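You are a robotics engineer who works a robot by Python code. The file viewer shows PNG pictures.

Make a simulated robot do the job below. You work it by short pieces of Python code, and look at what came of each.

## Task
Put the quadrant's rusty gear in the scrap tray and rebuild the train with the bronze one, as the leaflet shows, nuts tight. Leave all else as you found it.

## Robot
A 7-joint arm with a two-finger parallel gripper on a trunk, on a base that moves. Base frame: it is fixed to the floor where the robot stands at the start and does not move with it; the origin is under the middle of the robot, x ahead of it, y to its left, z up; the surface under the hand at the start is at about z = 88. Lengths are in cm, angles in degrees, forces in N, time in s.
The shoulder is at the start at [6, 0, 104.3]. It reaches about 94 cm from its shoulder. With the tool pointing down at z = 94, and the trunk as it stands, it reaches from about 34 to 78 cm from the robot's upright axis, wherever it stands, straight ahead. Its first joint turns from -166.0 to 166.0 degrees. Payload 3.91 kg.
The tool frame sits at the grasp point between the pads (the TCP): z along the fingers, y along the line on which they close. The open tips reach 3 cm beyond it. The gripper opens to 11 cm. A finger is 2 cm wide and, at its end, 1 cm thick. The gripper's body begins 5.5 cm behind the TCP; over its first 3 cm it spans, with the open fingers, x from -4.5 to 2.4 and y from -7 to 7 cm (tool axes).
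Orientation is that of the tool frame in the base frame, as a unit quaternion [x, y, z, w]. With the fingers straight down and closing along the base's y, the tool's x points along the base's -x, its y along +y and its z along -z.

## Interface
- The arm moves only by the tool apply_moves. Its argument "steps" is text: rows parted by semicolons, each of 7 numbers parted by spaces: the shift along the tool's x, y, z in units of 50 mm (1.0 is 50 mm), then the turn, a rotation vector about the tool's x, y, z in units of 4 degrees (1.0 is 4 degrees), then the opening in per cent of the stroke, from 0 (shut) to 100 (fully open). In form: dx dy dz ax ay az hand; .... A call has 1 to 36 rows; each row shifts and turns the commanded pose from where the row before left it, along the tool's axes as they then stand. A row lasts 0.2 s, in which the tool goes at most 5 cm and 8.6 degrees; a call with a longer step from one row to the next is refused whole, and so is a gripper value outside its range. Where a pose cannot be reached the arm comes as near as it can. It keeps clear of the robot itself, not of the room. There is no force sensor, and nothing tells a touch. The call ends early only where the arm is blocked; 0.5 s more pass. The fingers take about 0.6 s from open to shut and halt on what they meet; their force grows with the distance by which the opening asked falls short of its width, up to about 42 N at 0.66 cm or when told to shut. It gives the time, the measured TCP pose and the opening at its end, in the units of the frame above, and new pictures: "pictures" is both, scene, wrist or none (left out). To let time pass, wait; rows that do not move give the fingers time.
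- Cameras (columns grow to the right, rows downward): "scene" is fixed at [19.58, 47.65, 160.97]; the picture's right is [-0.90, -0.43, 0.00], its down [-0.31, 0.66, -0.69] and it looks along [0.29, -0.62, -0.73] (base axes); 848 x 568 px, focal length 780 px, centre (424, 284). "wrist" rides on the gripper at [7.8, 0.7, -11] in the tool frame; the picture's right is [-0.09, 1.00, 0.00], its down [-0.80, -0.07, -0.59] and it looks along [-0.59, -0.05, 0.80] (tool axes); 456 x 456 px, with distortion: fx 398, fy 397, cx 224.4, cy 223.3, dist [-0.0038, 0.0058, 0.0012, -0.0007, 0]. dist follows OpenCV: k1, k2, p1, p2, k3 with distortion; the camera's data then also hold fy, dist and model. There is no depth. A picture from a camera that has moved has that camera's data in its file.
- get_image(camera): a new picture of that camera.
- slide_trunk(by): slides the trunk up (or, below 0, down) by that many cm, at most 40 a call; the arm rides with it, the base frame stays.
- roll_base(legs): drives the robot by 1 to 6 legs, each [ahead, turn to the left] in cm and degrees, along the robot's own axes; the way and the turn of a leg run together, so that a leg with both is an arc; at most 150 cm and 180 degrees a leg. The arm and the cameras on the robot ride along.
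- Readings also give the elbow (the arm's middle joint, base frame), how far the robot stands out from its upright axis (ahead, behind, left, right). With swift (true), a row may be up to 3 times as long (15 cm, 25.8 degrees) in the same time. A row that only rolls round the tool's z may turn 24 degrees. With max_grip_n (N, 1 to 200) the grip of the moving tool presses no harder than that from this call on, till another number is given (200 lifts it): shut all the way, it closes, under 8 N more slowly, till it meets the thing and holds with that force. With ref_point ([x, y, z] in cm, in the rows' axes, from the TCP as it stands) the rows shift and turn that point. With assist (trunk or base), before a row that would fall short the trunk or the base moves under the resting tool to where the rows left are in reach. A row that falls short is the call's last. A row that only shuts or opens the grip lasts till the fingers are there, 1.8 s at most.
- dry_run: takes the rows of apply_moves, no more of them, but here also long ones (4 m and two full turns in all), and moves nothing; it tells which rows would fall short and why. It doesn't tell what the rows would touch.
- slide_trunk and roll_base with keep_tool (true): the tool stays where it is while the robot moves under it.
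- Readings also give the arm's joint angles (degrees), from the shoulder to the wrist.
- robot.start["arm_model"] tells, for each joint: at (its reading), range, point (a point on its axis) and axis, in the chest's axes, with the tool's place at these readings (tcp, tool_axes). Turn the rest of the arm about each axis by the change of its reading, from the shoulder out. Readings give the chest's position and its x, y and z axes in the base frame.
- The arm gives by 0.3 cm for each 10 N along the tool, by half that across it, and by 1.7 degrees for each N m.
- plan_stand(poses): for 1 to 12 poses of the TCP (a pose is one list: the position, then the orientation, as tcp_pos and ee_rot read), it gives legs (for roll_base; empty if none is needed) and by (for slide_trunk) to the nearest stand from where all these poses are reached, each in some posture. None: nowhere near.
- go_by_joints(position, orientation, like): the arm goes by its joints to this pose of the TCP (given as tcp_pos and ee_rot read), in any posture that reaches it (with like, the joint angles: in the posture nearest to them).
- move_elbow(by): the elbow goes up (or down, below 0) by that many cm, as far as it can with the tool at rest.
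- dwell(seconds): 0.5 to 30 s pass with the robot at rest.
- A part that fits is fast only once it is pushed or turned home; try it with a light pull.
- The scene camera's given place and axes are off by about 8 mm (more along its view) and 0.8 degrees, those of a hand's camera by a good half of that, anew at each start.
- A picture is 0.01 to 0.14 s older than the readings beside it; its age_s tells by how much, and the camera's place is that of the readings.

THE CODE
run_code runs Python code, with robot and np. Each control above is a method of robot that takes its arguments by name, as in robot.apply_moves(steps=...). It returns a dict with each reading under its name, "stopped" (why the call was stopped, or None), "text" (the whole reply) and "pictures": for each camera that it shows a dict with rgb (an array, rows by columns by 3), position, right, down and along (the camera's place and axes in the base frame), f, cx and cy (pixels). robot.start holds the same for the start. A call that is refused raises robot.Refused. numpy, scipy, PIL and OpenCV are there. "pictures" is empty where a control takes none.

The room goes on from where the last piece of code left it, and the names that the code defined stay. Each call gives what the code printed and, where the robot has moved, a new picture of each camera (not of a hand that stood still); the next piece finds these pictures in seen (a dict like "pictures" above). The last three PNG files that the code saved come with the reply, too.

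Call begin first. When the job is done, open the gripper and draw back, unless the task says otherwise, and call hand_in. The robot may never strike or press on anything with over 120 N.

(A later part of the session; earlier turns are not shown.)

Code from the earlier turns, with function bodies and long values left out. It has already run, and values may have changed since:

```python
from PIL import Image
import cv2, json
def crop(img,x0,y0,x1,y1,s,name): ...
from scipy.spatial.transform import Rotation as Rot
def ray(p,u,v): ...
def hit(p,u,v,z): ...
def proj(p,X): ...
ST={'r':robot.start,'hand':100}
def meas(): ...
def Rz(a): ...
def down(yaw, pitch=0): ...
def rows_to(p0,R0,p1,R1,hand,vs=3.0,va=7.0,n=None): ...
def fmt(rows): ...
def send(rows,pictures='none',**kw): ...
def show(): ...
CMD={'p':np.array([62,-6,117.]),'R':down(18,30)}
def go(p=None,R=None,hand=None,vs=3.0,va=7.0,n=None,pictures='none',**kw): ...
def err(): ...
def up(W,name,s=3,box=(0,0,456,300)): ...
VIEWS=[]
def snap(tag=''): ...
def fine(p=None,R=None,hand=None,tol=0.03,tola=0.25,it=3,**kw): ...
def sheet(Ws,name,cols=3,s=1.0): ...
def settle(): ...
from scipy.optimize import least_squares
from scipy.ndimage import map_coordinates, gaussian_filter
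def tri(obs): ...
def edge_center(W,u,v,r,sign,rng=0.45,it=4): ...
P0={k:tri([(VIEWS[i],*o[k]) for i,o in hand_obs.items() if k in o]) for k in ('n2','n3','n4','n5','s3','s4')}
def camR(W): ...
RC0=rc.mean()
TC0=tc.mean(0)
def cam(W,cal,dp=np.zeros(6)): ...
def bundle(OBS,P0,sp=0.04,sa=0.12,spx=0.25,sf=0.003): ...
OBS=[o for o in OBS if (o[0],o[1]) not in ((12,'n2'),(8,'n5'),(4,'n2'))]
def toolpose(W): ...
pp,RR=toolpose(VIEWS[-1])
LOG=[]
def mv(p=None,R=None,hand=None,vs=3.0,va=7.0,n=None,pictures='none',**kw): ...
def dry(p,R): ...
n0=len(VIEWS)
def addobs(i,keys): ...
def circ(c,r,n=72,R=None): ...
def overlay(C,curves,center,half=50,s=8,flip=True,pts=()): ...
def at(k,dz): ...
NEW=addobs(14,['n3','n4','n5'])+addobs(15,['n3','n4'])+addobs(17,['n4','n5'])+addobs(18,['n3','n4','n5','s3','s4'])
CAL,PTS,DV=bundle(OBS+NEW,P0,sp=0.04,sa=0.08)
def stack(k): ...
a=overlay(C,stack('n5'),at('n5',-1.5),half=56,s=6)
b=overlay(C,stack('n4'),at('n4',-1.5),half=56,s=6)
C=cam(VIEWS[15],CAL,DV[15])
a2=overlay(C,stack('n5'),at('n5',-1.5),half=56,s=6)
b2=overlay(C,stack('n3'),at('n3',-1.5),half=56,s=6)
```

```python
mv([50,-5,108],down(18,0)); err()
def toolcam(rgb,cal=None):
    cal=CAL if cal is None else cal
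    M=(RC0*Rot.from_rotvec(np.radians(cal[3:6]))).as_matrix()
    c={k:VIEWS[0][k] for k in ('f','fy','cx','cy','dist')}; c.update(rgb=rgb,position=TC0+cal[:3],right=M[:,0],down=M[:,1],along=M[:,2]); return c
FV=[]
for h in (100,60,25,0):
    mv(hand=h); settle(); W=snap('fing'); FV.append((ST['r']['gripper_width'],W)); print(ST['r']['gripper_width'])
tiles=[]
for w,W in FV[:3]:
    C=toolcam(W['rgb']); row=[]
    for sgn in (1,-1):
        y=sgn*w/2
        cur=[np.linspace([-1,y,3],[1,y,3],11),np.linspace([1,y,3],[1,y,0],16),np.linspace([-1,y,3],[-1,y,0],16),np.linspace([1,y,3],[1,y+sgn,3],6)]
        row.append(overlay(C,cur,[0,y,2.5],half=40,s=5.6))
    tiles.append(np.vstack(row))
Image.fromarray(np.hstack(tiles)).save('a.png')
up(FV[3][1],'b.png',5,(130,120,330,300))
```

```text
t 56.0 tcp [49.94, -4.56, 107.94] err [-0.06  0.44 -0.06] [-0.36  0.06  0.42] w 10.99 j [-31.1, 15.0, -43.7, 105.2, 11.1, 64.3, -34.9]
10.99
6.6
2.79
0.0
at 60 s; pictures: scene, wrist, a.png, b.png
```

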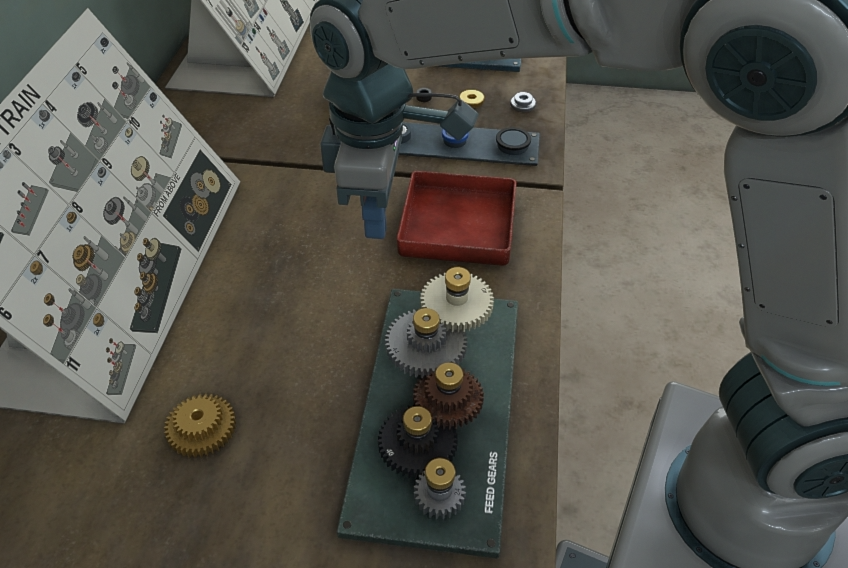

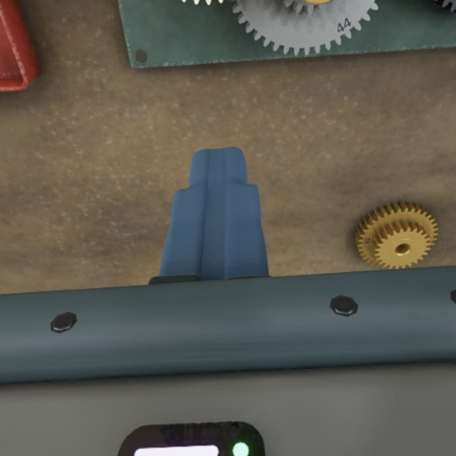

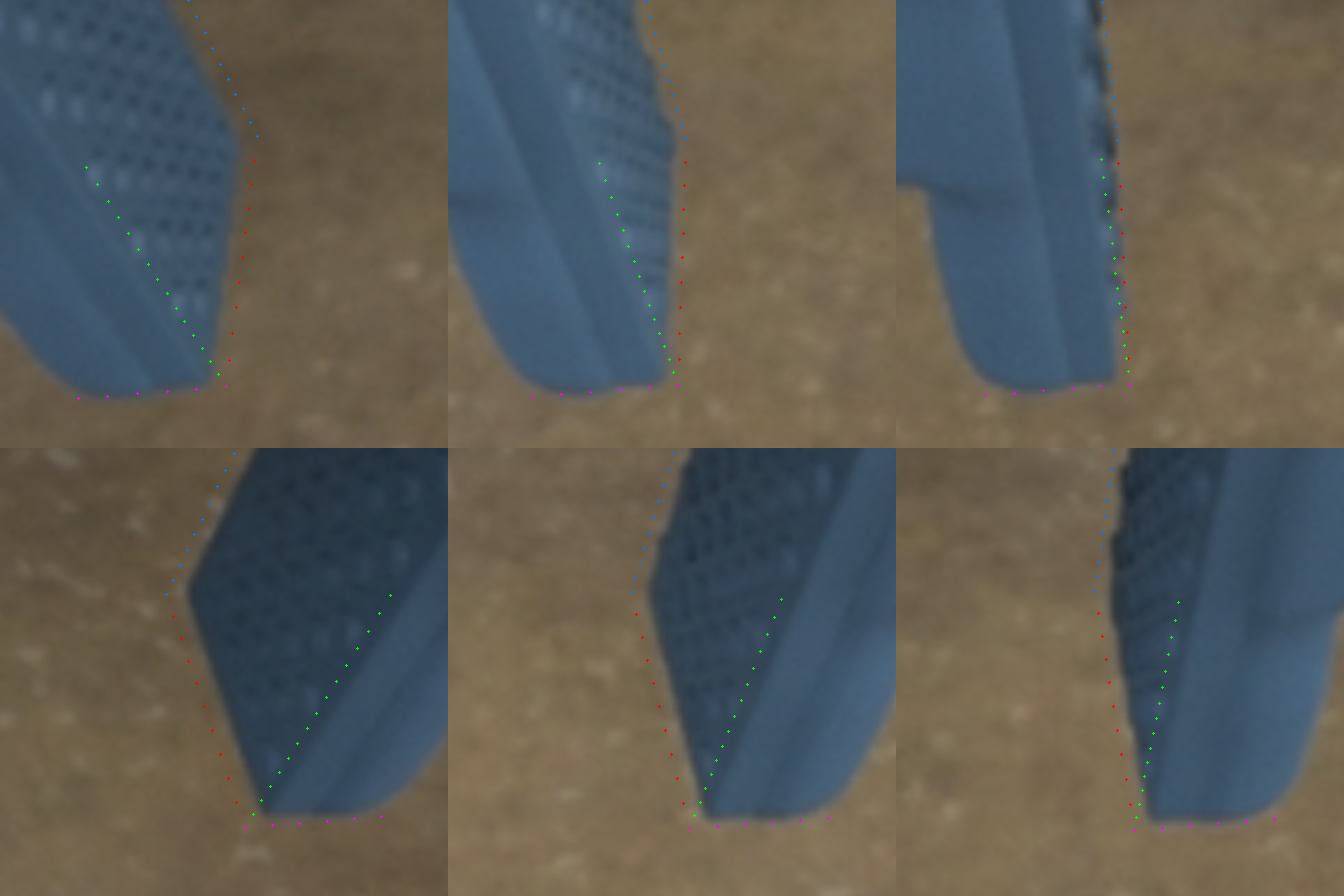

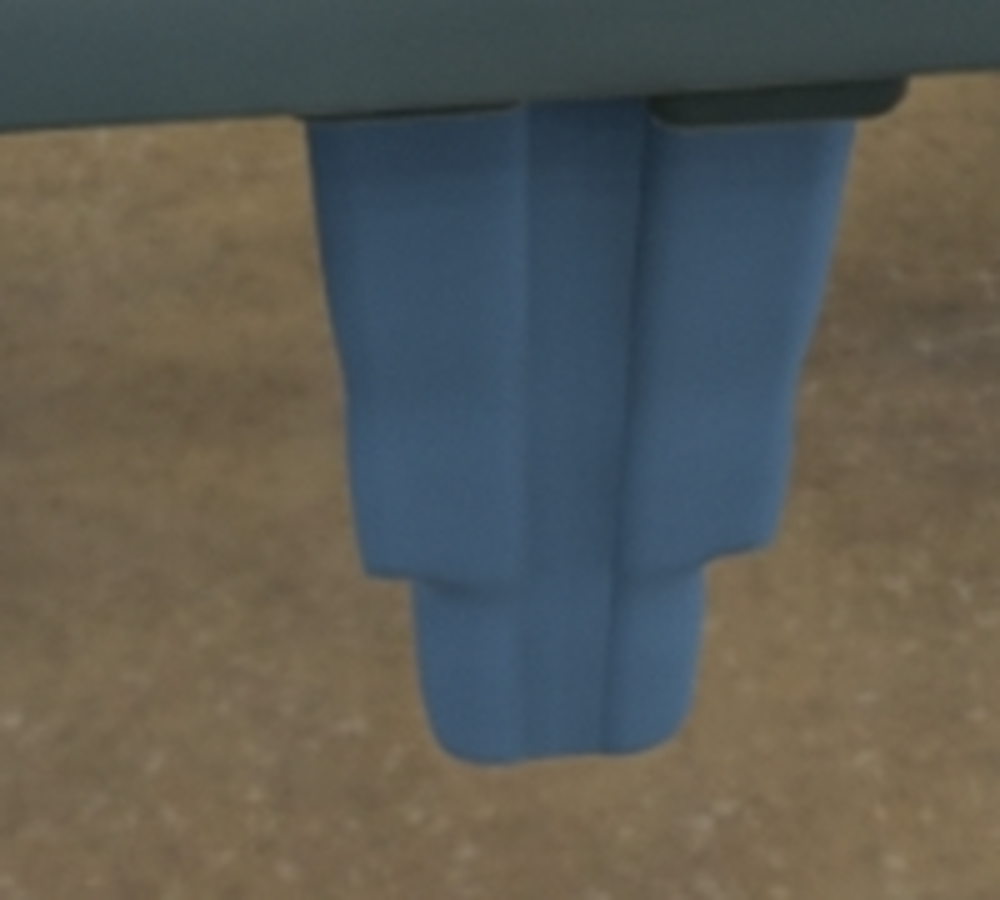

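```python
def locate(W,keys,verbose=True):
    C=cam(W,CAL); ob=[]
    for k in keys:
        u,v=proj(C,PTS[k])[0]
        if not(10<u<446 and 10<v<265): continue
        d=(PTS[k]-C['position'])@C['along']; r=398/d*(0.27 if k[0]=='n' else 0.34)
        u2,v2,r2,e=edge_center(W,u,v,r,-1 if k[0]=='n' else 1,rng=0.55,it=6)
        ok=e<0.22 and np.hypot(u2-u,v2-v)<5 and 0.7<r2/r<1.3
        if verbose: print('  ',k,np.array([u,v]),np.array([u2-u,v2-v]),round(r2/r,2),round(e,2),ok)
        if ok: ob.append((k,u2,v2))
    def f(x):
        c=cam(W,CAL,x)
        return np.concatenate([(proj(c,PTS[k])[0]-[u,v])/0.35 for k,u,v in ob]+[x/[.04,.04,.04,.08,.08,.08]])
    x=least_squares(f,np.zeros(6),loss='soft_l1',f_scale=2).x
    p,R=toolpose(W); W['dp']=x
    return p+x[:3],Rot.from_rotvec(np.radians(x[3:]))*R
def sync(keys=(),gain=1.0,rot=0.7,verbose=False):
    settle(); W=snap(); p,R=locate(W,keys,verbose)
    e=p-CMD['p']; er=(R*CMD['R'].inv()).as_rotvec()
    print('sync at',p,'err',e,np.degrees(er),'w',ST['r']['gripper_width'])
    CMD['p']=CMD['p']+gain*e; CMD['R']=Rot.from_rotvec(er*rot)*CMD['R']; W['est']=(p,R)
    return W
def reach(p,R,keys=(),it=3,tol=0.05,**kw):
    mv(p,R,**kw)
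    for i in range(it):
        W=sync(keys,gain=0.8); e=W['est'][0]-p; er=np.degrees((W['est'][1]*R.inv()).magnitude())
        if np.linalg.norm(e)<tol and er<0.3: CMD['p'],CMD['R']=np.array(p,float),R; break
        mv(p,R,n=2)
    return W
def pct(w): return w/11*100
N5=PTS['n5']
mv([N5[0],N5[1],106],down(-100),hand=pct(4.2))
W=reach([N5[0],N5[1],104],down(-100),['n5','n4']); show()
W=reach([N5[0],N5[1],101.35],down(-100),['n5','n4'],vs=1); show()
W=sync(['n5','n4'],gain=0,rot=0,verbose=True)
C=cam(W,CAL,W['dp'])
Image.fromarray(overlay(C,[circ(at('n5',0.2),1.4),circ(at('n5',-0.8),1.4)],at('n5',-0.5),half=80,s=5)).save('a.png')
```

```text
sync at [ 41.53  -7.61 103.96] err [-0.06  0.03 -0.04] [-0.   -0.19  0.28] w 4.21
sync at [ 41.69  -7.61 104.07] err [0.1  0.03 0.07] [ 0.02 -0.15  0.23] w 4.21
sync at [ 41.56  -7.64 103.95] err [-0.03  0.   -0.05] [-0.07  0.05 -0.1 ] w 4.21
t 68.2 tcp [41.61, -7.6, 104.01] rot [0.767, 0.642, -0.001, 0.0] w 4.21 j [-53.7, 8.4, -70.3, 122.9, 9.5, 54.7, 78.2]
sync at [ 41.48  -7.69 101.43] err [-0.11 -0.05  0.08] [-0.06  0.02 -0.  ] w 4.21
sync at [ 41.57  -7.55 101.4 ] err [-0.02  0.09  0.05] [-0.14  0.12 -0.07] w 4.21
sync at [ 41.62  -7.63 101.42] err [0.03 0.01 0.07] [-0.07  0.08 -0.09] w 4.21
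t 72.6 tcp [41.67, -7.54, 101.21] rot [0.767, 0.642, -0.001, 0.0] w 4.21 j [-48.8, 12.6, -66.9, 125.2, 14.9, 50.8, 72.9]
   n5 [217.82 182.35] [ 1.41 -0.34] 1.06 0.06 True
sync at [ 41.61  -7.65 101.26] err [ 0.02 -0.   -0.09] [-0.13  0.01 -0.06] w 4.21
at 73 s; pictures: scene, wrist, a.png
```

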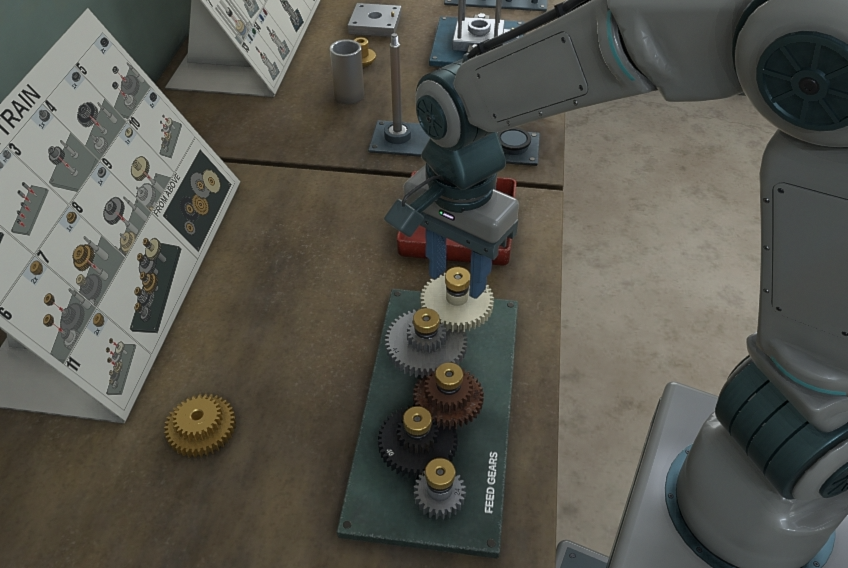

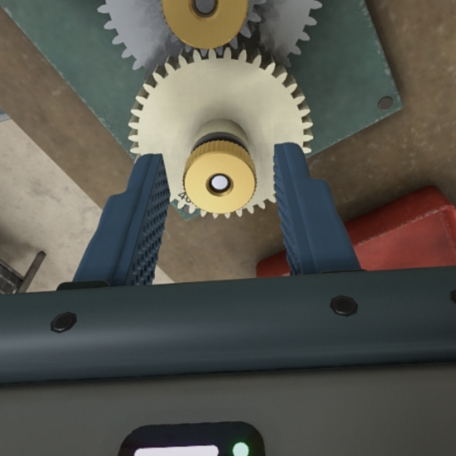

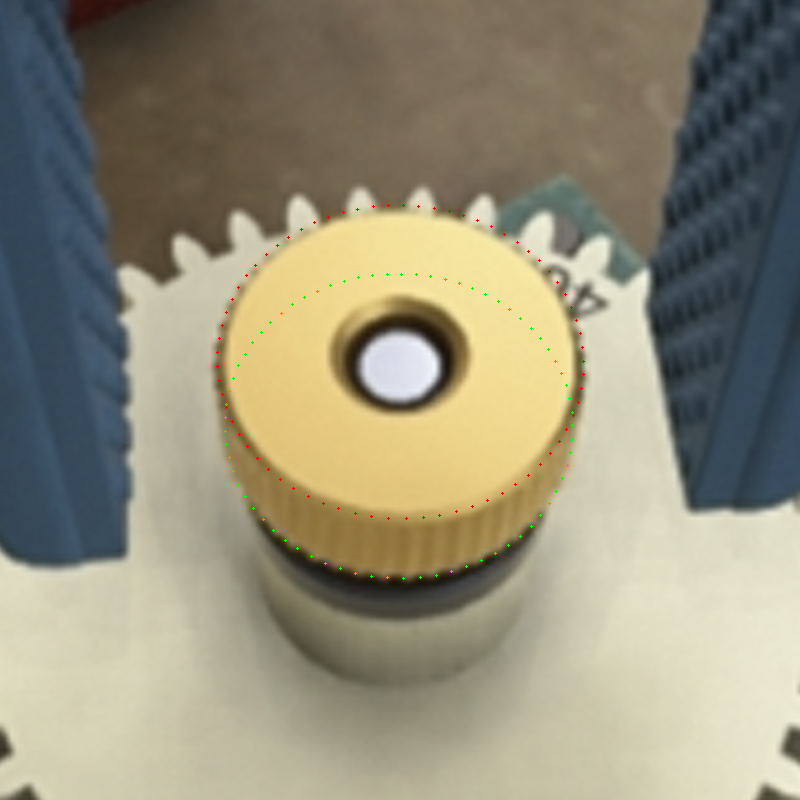

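```python
def yaw():
    y=CMD['R'].apply([0,1,0]); return np.degrees(np.arctan2(-y[0],y[1]))
def roll(deg,dz=0,step=15,**kw):
    n=max(1,int(np.ceil(abs(deg)/step)))
    rows=[[0,0,-dz/n/5,0,0,-deg/n/4,ST['hand']]]*n
    r=send(rows,**kw)
    CMD['p']=CMD['p']+CMD['R'].apply([0,0,-dz]); CMD['R']=CMD['R']*Rot.from_euler('z',-deg,degrees=True)
    pm,Rm=meas(); ST['err']=(pm-CMD['p'],np.degrees((Rm*CMD['R'].inv()).as_rotvec()))
    if r['stopped']: raise RuntimeError('stopped: '+str(r['stopped']))
def grip(F):
    send([[0,0,0,0,0,0,0]],max_grip_n=F); settle(); return ST['r']['gripper_width']
def opn(w):
    send([[0,0,0,0,0,0,pct(w)]],max_grip_n=200); return ST['r']['gripper_width']
def hv(W,curves=(),z=2.3,half=56,s=4): return overlay(toolcam(W['rgb']),curves,[0,0,z],half=half,s=s)
def tile(ts,name,cols=3):
    ts=list(ts)
    while len(ts)%cols: ts.append(np.zeros_like(ts[0]))
    Image.fromarray(np.vstack([np.hstack(ts[i:i+cols]) for i in range(0,len(ts),cols)])).save(name)
Y0=dict(views=[VIEWS[-1]])
print(grip(25)); T=[hv(snap())]
for d in (3,10,47,60,60):
    roll(d,dz=d/360*0.125,step=10); err(); T.append(hv(snap()))
tile(T,'a.png')
```

```text
2.67
t 75.1 tcp [41.64, -7.58, 101.21] err [ 0.05  0.06 -0.14] [ 0.32 -0.02 -0.38] w 2.67 j [-47.9, 12.2, -66.1, 125.2, 14.9, 50.7, 70.2]
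t 75.6 tcp [41.63, -7.58, 101.21] err [ 0.04  0.06 -0.14] [ 0.4   0.09 -0.32] w 2.67 j [-45.7, 11.4, -63.5, 125.2, 13.7, 50.6, 61.2]
t 76.9 tcp [41.66, -7.62, 101.31] err [ 0.07  0.02 -0.06] [0.04 0.11 0.01] w 2.66 j [-37.2, 9.0, -53.2, 125.1, 9.6, 50.0, 18.1]
t 78.4 tcp [41.66, -7.66, 101.33] err [ 0.07 -0.02 -0.06] [0.19 0.27 0.28] w 2.66 j [-28.0, 7.6, -43.0, 125.0, 7.0, 49.8, -39.7]
t 79.9 tcp [41.59, -7.64, 101.38] err [ 0.    0.   -0.03] [0.51 0.28 0.34] w 2.66 j [-20.3, 6.8, -34.8, 125.0, 5.6, 49.7, -98.2]
at 80 s; pictures: scene, wrist, a.png
```

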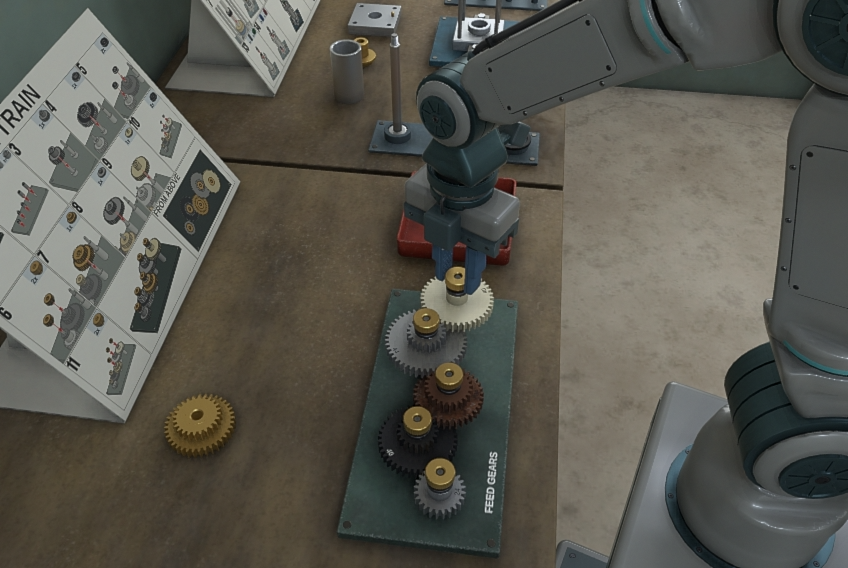

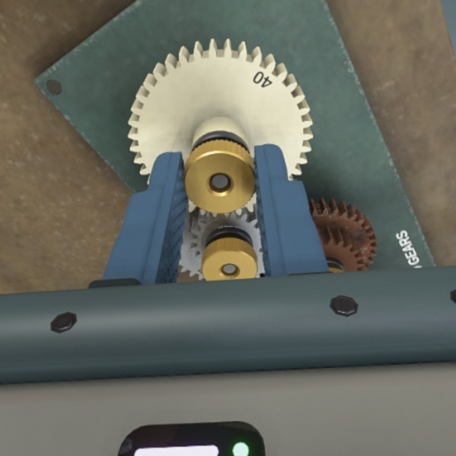

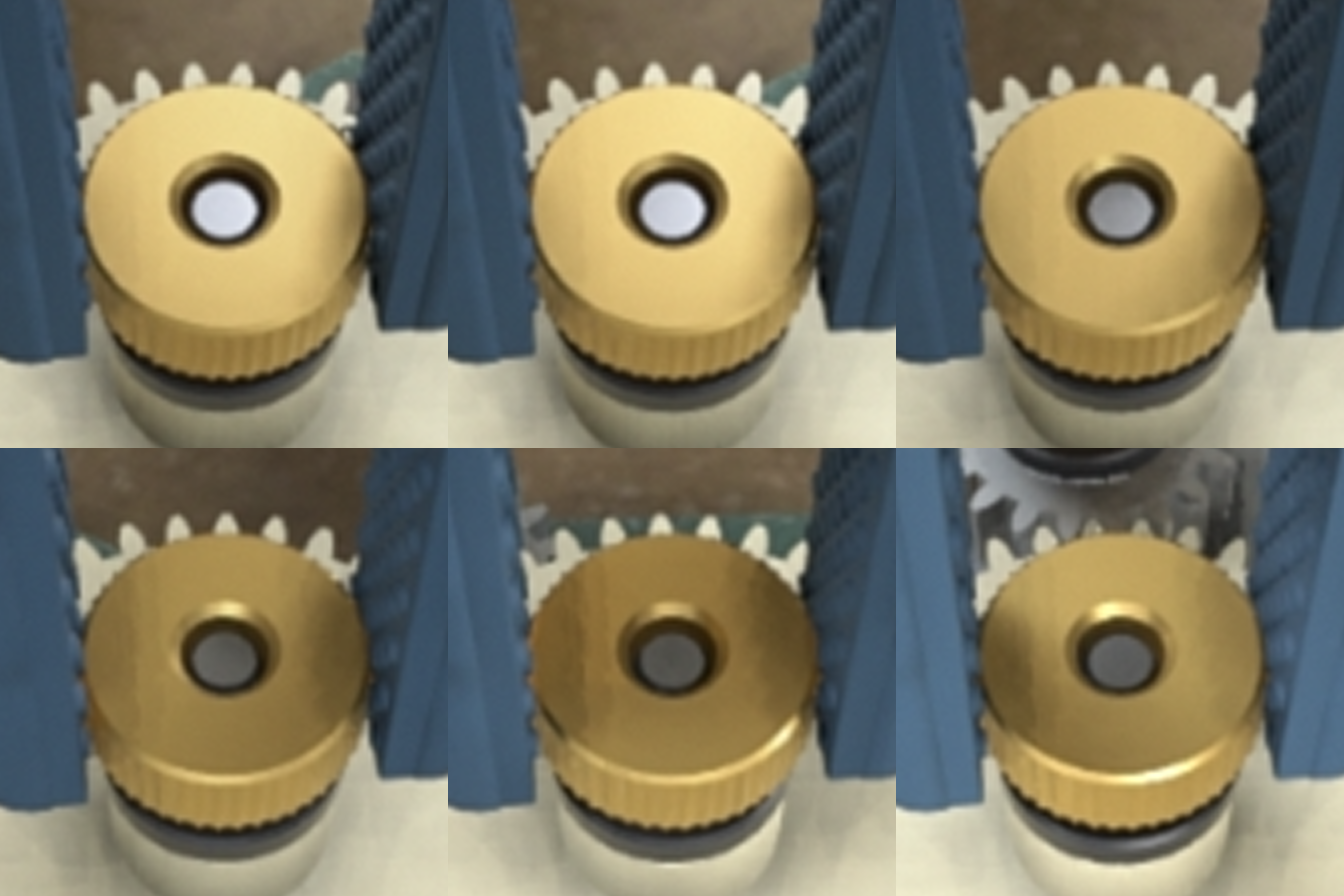

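```python
def fit_circle(C,c0,r,free=(0,1),arcs=((0,360),),feat=None,sign=-1,rng=3.5,it=3,n=72,ref=None,fr=False):
    """fit a horizontal circle (in C's frame, normal z) to image edges; angles measured from direction toward camera"""
    img=C['rgb'].astype(float); g=feat(img) if feat else img[...,0]-img[...,2]
    c=np.array(c0,float); d=C['position']-c; a0=np.arctan2(d[1],d[0])
    th=np.concatenate([np.radians(np.arange(a,b,360/n)) for a,b in arcs])+a0
    e=np.stack([np.cos(th),np.sin(th),0*th],1); free=list(free)
    for k in range(it):
        q=proj(C,c+r*e); t=proj(C,c+r*e+0.01*np.cross([0,0,1],e))-q; nr=np.stack([t[:,1],-t[:,0]],1); nr/=np.linalg.norm(nr,axis=1)[:,None]
        nr*=np.sign(np.sum(nr*(q-proj(C,c)),1))[:,None]
        ss=np.linspace(-rng,rng,int(rng*10)+1)
        P=map_coordinates(g,[q[:,1:2]+nr[:,1:2]*ss,q[:,0:1]+nr[:,0:1]*ss],order=3,mode='nearest')
        D=np.gradient(P,axis=1); D=np.abs(D) if sign==0 else D*sign
        pts=q+nr*ss[D.argmax(1)][:,None]
        def f(x):
            cc=c.copy(); cc[free]=x[:len(free)]; rr=x[-1] if fr else r
            return np.sum((proj(C,cc+rr*e)-pts)*nr,1)
        s=least_squares(f,list(c[free])+([r] if fr else []),loss='cauchy',f_scale=0.4); c[free]=s.x[:len(free)]
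        if fr: r=s.x[-1]
        rng=max(2,rng*0.7)
    return c,r,np.median(np.abs(s.fun))
def nutz(W,k,z0):
    C=cam(W,CAL,W.get('dp',np.zeros(6)))
    c,r,e=fit_circle(C,[PTS[k][0],PTS[k][1],z0],1.4,free=(0,1,2),arcs=((110,250),),rng=4) if False else fit_circle(C,[PTS[k][0],PTS[k][1],z0],1.4,free=(2,),arcs=((130,230),),rng=5)
    return c[2],e
print('start',nutz(Y0['views'][0],'n5',99.43))
TURN={'n5':180}
roll(45,0.015); TURN['n5']+=45; err()
def back(k,z,to,deg,w=4.0):
    opn(w); roll(deg,step=22); 
    mv([PTS[k][0],PTS[k][1],z],down(to),n=2)
T=[]
zt=99.43+0.08
for i in range(2):
    back('n5',zt+1.92,-160,-285)
    W=sync(['n5'],gain=0.6); zt,e=nutz(W,'n5',zt); print('turned',TURN['n5'],'nut top',zt,e); T.append(hv(W))
    mv([N5[0],N5[1],zt+1.92],down(-160),n=2)
    print(grip(25)); roll(285,285/360*0.125); TURN['n5']+=285; err(); T.append(hv(snap()))
tile(T,'a.png',2)
```

```text
start (np.float64(99.3601592500592), np.float64(0.17551655434490518))
t 80.9 tcp [41.61, -7.63, 101.39] err [ 0.02  0.01 -0.04] [ 0.1  -0.05  0.23] w 2.66 j [-19.8, 6.5, -34.0, 125.1, 4.9, 49.6, -142.4]
sync at [ 41.61  -7.69 101.37] err [ 0.02 -0.05 -0.06] [ 0.22 -0.21 -0.06] w 4.0
turned 225 nut top 99.41098254790691 0.19683415929198972
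2.7
t 92.5 tcp [41.64, -7.63, 101.39] err [ 0.05  0.01 -0.04] [ 0.1  -0.05  0.08] w 2.7 j [-15.7, 6.2, -29.5, 125.2, 4.0, 49.5, -141.3]
sync at [ 41.56  -7.63 101.36] err [-0.02  0.01  0.03] [ 0.22 -0.02  0.4 ] w 3.99
turned 510 nut top 99.50164432483353 0.10208684690083279
2.71
t 104.6 tcp [41.72, -7.74, 101.51] err [ 0.13 -0.1  -0.01] [-0.1   0.31 -0.28] w 2.71 j [-15.7, 6.3, -29.4, 124.8, 3.8, 50.1, -140.8]
at 105 s; pictures: scene, wrist, a.png
```

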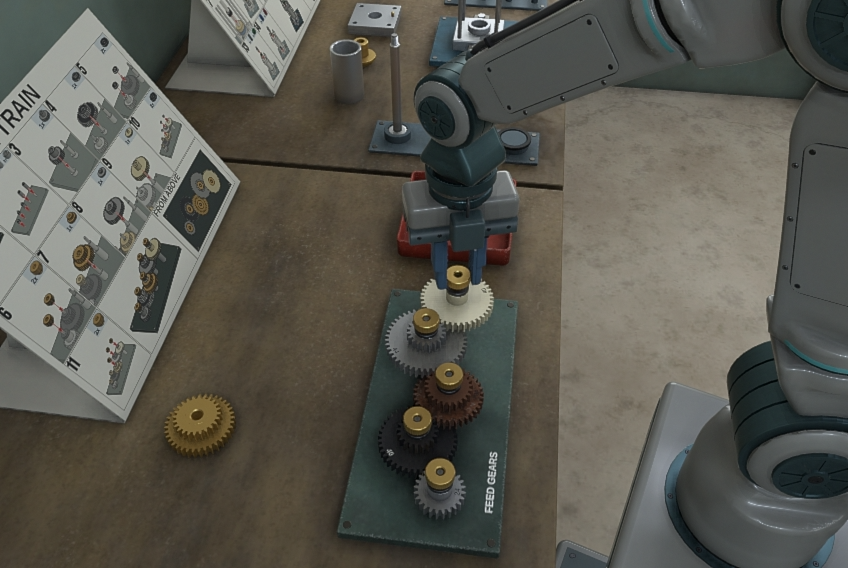

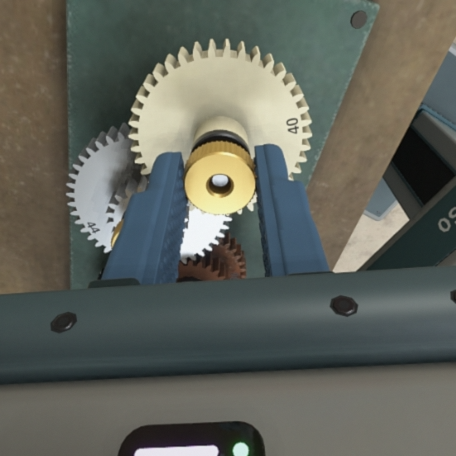

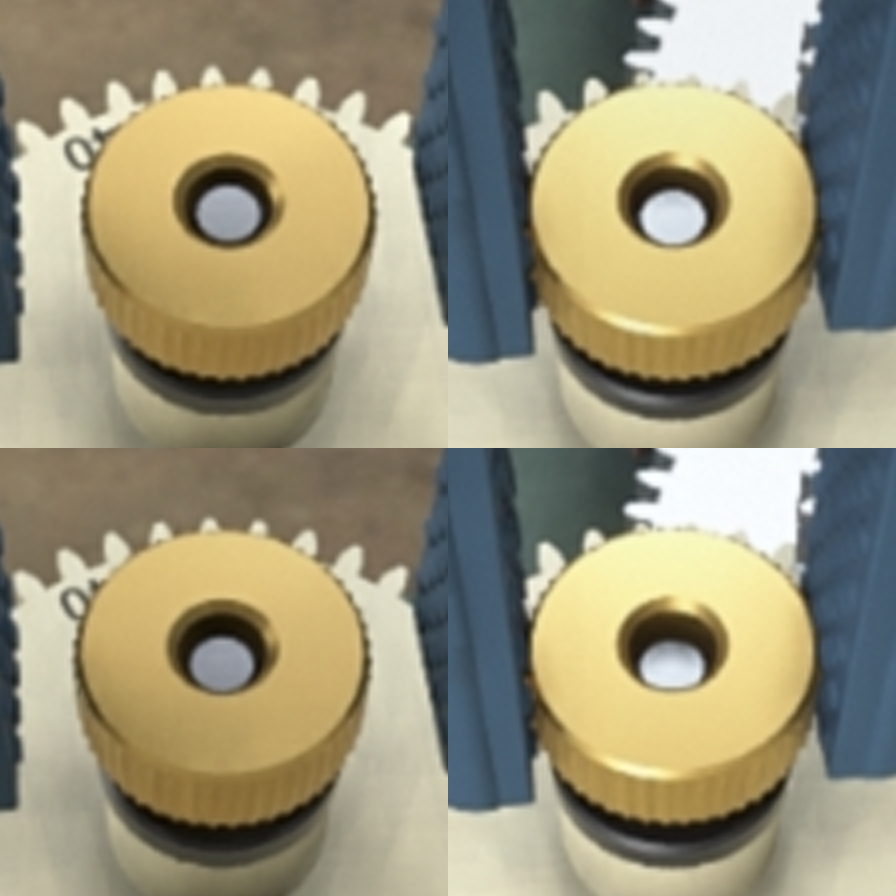

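```python
PITCH=0.125
def zread():
    W=snap(); return toolpose(W)[0],W
def shift(dz,n=2): mv(CMD['p']+[0,0,dz],n=n)
def pulltest(d=0.3):
    a,Wa=zread(); shift(d); b,Wb=zread(); return b[2]-a[2],Wa,Wb
def unscrew(k,strokes,F=25,y0=-160,deg=285,test=True):
    T=[]
    for i in range(strokes):
        zt=PTS[k][2]+0.17+TURN[k]/360*PITCH
        back(k,zt+1.92,y0,-deg)
        W=sync([],gain=0.4,rot=0.4); zm,e=nutz(W,k,zt); T.append(hv(W,s=3))
        mv([PTS[k][0],PTS[k][1],zt+1.92],down(y0),n=2)
        w=grip(F); roll(deg,deg/360*PITCH,step=18); TURN[k]+=deg
        if test:
            dz,Wa,Wb=pulltest(); T.append(hv(Wb,s=3))
        else: dz=0
        print(k,'before: model %.2f seen %.2f'%(zt,zm),'w',w,'turned',TURN[k],'pull %.2f'%dz,ST['err'][0])
        if dz>0.17: print('maybe free'); break
        if test: shift(-0.3)
    tile(T[-12:],'a.png',4); return dz
unscrew('n5',4)
```

```text
sync at [ 41.74  -7.7  101.72] err [ 0.15 -0.06  0.13] [-0.12  0.11  0.03] w 4.02
n5 before: model 99.68 seen 99.49 w 2.66 turned 1080 pull 0.00 [ 0.02 -0.09 -0.08]
sync at [ 41.61  -7.65 101.87] err [ 0.02 -0.01  0.18] [-0.03  0.21  0.1 ] w 4.0
n5 before: model 99.78 seen 99.73 w 2.69 turned 1365 pull 0.00 [ 0.01 -0.07 -0.31]
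sync at [ 41.51  -7.57 101.94] err [-0.08  0.07  0.14] [0.03 0.19 0.11] w 3.98
n5 before: model 99.88 seen 99.86 w 2.68 turned 1650 pull 0.30 [ 0.   -0.04  0.14]
maybe free
at 139 s; pictures: scene, wrist, a.png
```

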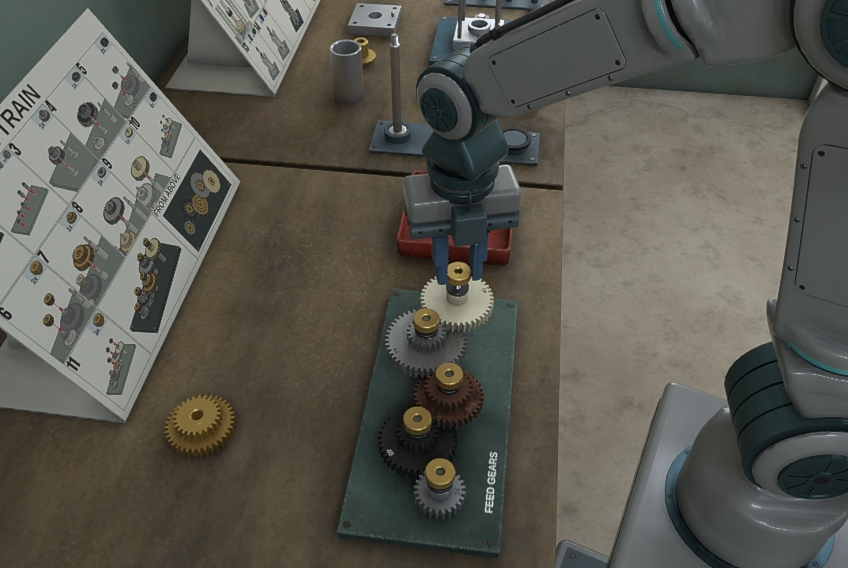

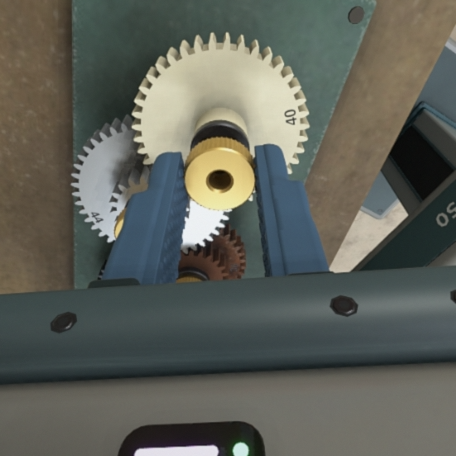

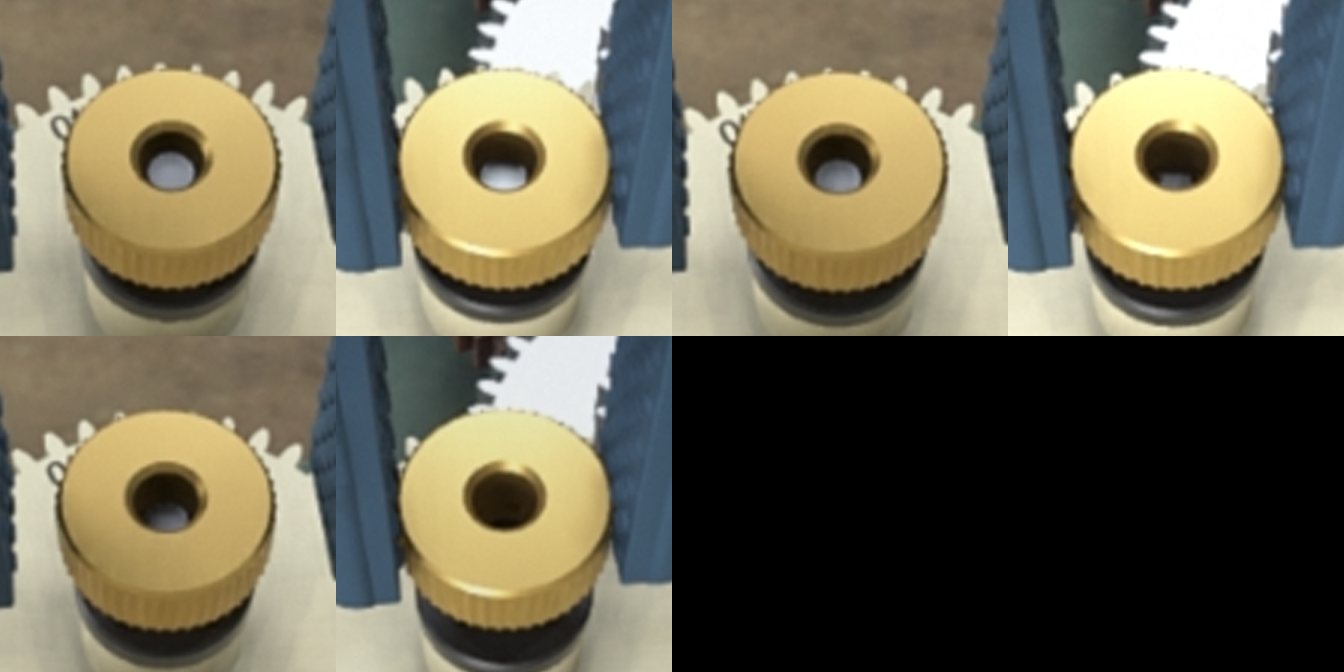

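```python
shift(1.5,n=5); shift(3.0,n=3); err(); W=snap('nut held')
C=toolcam(W['rgb']); c,r,e=fit_circle(C,[0,0,1.95],1.4,free=(0,1),arcs=((130,230),(-30,30)),sign=0); print(c,r,e)
tile([hv(W,[circ(c,1.4),circ(c+[0,0,1],1.4)],s=6)],'a.png',1)
def tab(u,w,z=0): return Rz(18).apply([u,w,z])
def sample(C,X,ch=None):
    q=proj(C,X); g=C['rgb'].astype(float).mean(2); g=gaussian_filter(g,0.8)-gaussian_filter(g,5)
    return map_coordinates(g,[q[:,1],q[:,0]],order=1,mode='nearest'),q
def sweep(i,j,ur,wr,zs=np.arange(87.5,89.5,0.05)):
    U,Wd=np.meshgrid(np.arange(*ur,0.05),np.arange(*wr,0.05)); out=[]
    Ci,Cj=cam(VIEWS[i],CAL,DV.get(i,np.zeros(6))),cam(VIEWS[j],CAL,DV.get(j,np.zeros(6)))
    for z in zs:
        X=Rz(18).apply(np.stack([U.ravel(),Wd.ravel(),z+0*U.ravel()],1))
        a,qa=sample(Ci,X);b,qb=sample(Cj,X); out.append(np.corrcoef(a,b)[0,1])
    k=np.argmax(out); print(i,j,'z',round(zs[k],2),'ncc',round(out[k],2),qa.min(0),qa.max(0),qb.min(0),qb.max(0))
sweep(1,13,(47,52),(-23,-16)); sweep(1,17,(47,52),(-23,-17)); sweep(1,10,(47,51),(-22,-16)); sweep(1,19,(48,53),(-23,-16));sweep(1,2,(47,52),(-23,-16));sweep(1,14,(47,50),(-24,-20))
```

```text
t 141.7 tcp [41.48, -7.64, 106.84] err [-0.11  0.    0.14] [ 0.1  -0.05 -0.44] w 2.68 j [-20.3, 1.2, -33.0, 120.1, 1.0, 58.9, -138.0]
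[ 0.13 -0.    1.95] 1.4 0.1683683125702442
1 13 z 88.3 ncc 0.47 [148.11 161.99] [233.95 215.  ] [324.66  52.56] [392.03 137.36]
1 17 z 88.2 ncc 0.5 [148.11 162.85] [223.05 215.  ] [306.66   5.74] [392.31 112.55]
1 10 z 88.3 ncc 0.37 [159.72 161.99] [233.14 205.37] [351.83  48.33] [422.   136.76]
1 19 z 88.45 ncc 0.91 [150.44 172.37] [234.73 223.6 ] [183.99  88.62] [276.65 154.66]
1 2 z 88.45 ncc 0.41 [148.11 161.99] [233.95 215.  ] [31.79 99.79] [143.32 197.01]
1 14 z 88.05 ncc 0.6 [136.54 165.43] [187.45 197.68] [351.13  49.4 ] [397.86 105.39]
at 142 s; pictures: scene, wrist, a.png
```

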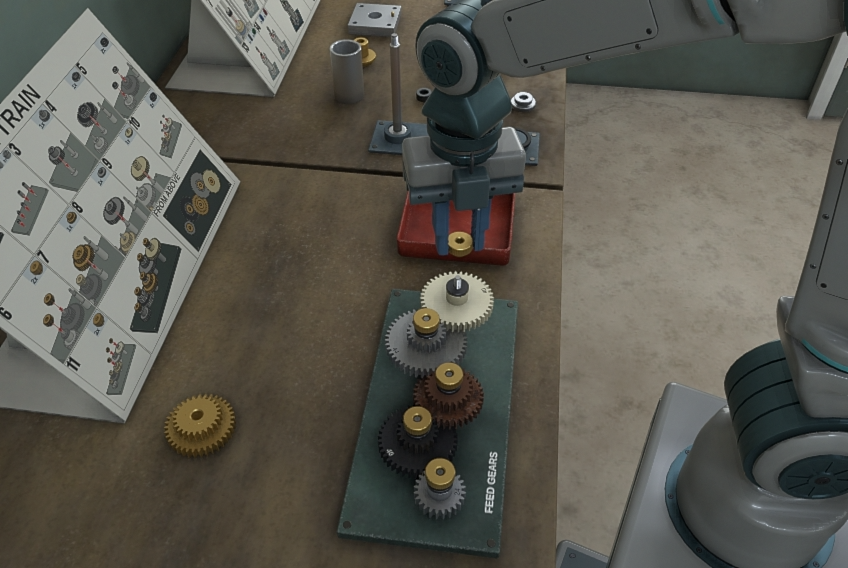

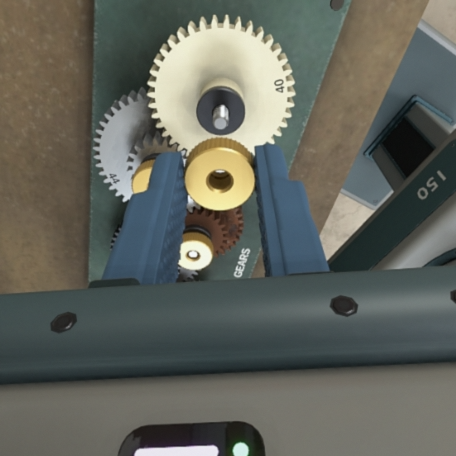

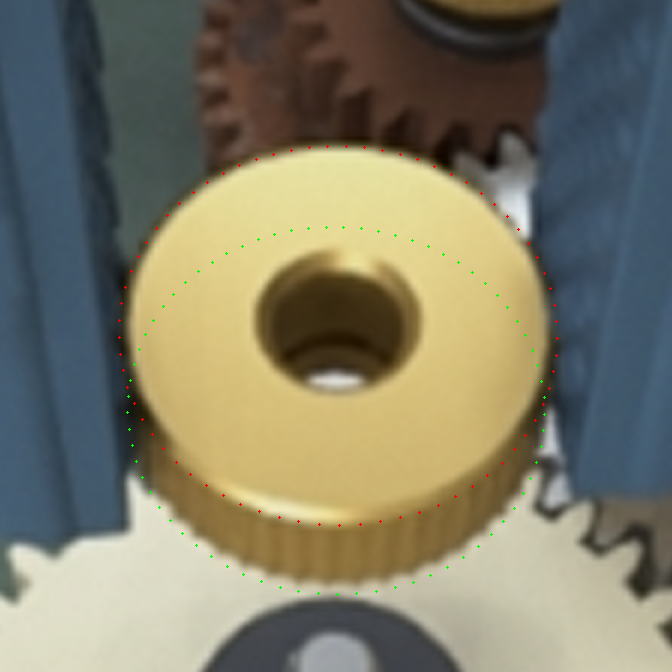

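```python
ZT=88.3
SPOT={'nut5':tab(51,-30),'nut4':tab(51,-22),'nut3':tab(51,-14),'w5':tab(56.5,-30),'w4':tab(56.5,-22),'w3':tab(56.5,-14),'cream':tab(63,-38),'grey':tab(64,-24)}
print(SPOT)
def rollto(y,cur,**kw): roll(y-cur,**kw)
roll(18-125,step=20)
s=SPOT['nut5']; mv([s[0],s[1],106],down(18)); mv([s[0],s[1],94],down(18))
W=reach([s[0],s[1],92.8],down(18),it=2,tol=0.1,vs=1); T=[hv(W)]
for z in (92.3,92.1,91.95):
    mv([s[0],s[1],z],n=2); p,W=zread(); print(z,p); T.append(hv(W))
tile(T,'a.png',2)
```

```text
{'nut5': array([ 57.77, -12.77,   0.  ]), 'nut4': array([55.3 , -5.16,  0.  ]), 'nut3': array([52.83,  2.45,  0.  ]), 'w5': array([ 63.01, -11.07,   0.  ]), 'w4': array([60.53, -3.46,  0.  ]), 'w3': array([58.06,  4.14,  0.  ]), 'cream': array([ 71.66, -16.67,   0.  ]), 'grey': array([68.28, -3.05,  0.  ])}
sync at [ 57.84 -12.88  92.85] err [ 0.07 -0.11  0.05] [ 0.01  0.05 -0.01] w 0.0
sync at [ 57.77 -12.75  92.8 ] err [-0.01  0.02 -0.  ] [-0.04 -0.06 -0.03] w 0.0
92.3 [ 57.82 -12.83  92.44]
92.1 [ 57.81 -12.79  92.21]
91.95 [ 57.69 -12.83  91.91]
at 151 s; pictures: scene, wrist, a.png
```

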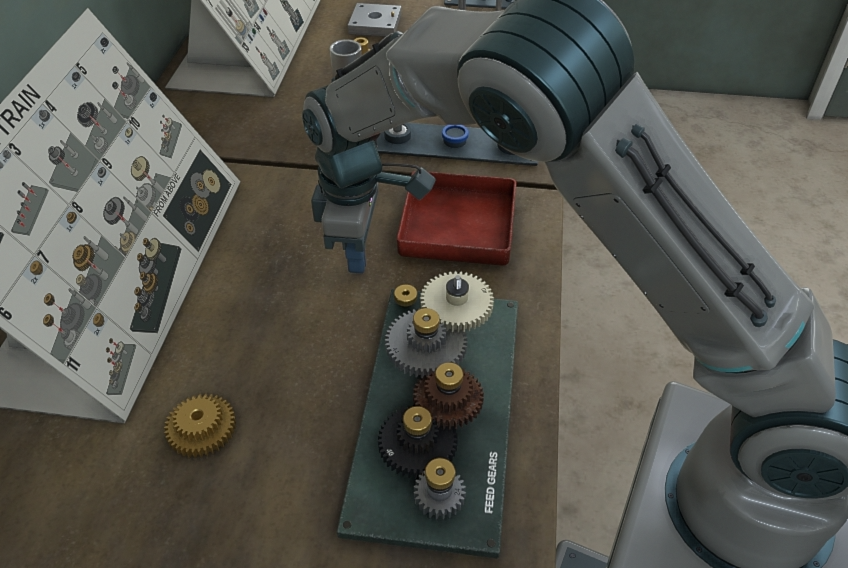

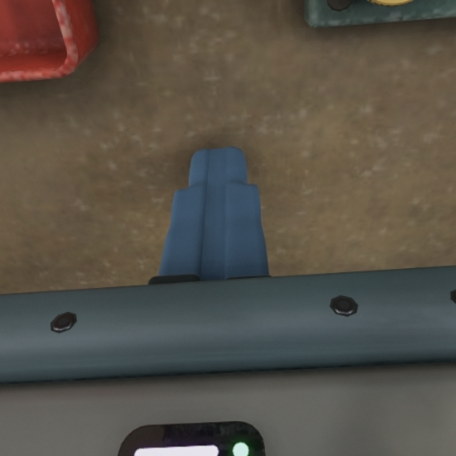

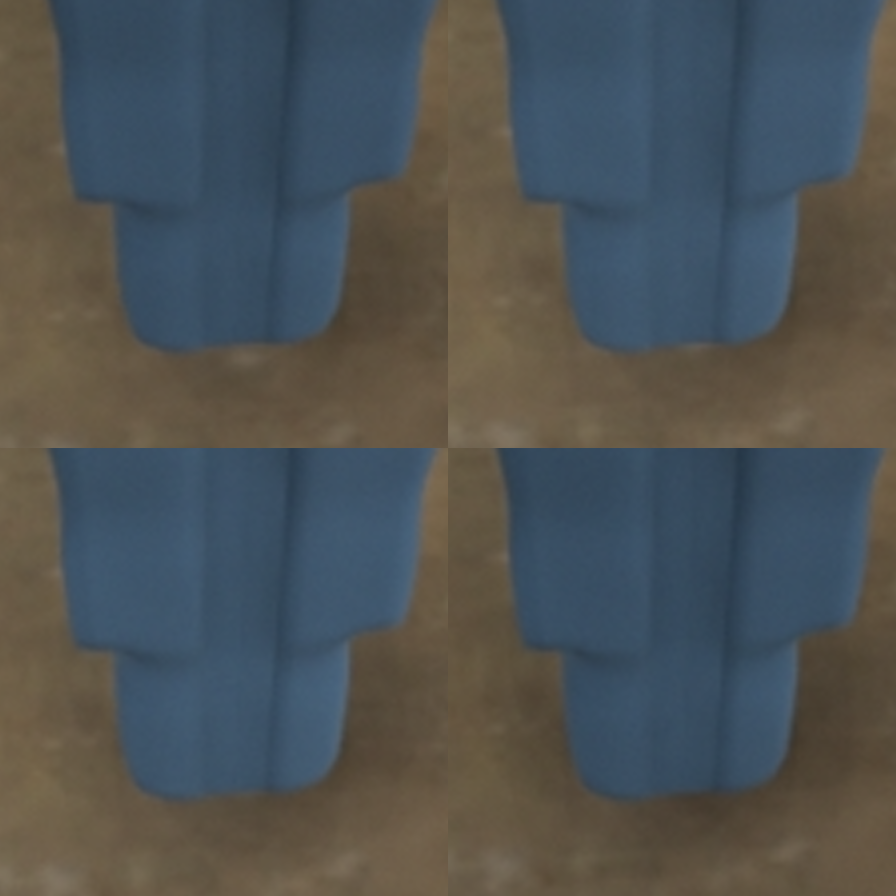

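```python
shift(6); opn(5)
mv([50,-10,103],down(18)); W1=sync(['n4','s4'],verbose=True)
mv([49.5,-10,102],down(-60)); W2=sync(['n4','s4'],verbose=True)
up(W1,'a.png'); up(W2,'b.png')
```

```text
s4 [213.99  99.06] [-1.95  0.5 ] 1.08 0.45 False
sync at [ 49.92 -10.17 103.01] err [-0.08 -0.17  0.01] [-0.11  0.03  0.02] w 4.99
   s4 [235.3  109.24] [-0.17 -0.51] 1.13 0.58 False
sync at [ 49.55  -9.81 102.19] err [0.05 0.19 0.19] [-0.05 -0.09 -0.3 ] w 4.99
at 158 s; pictures: scene, wrist, a.png, b.png
```

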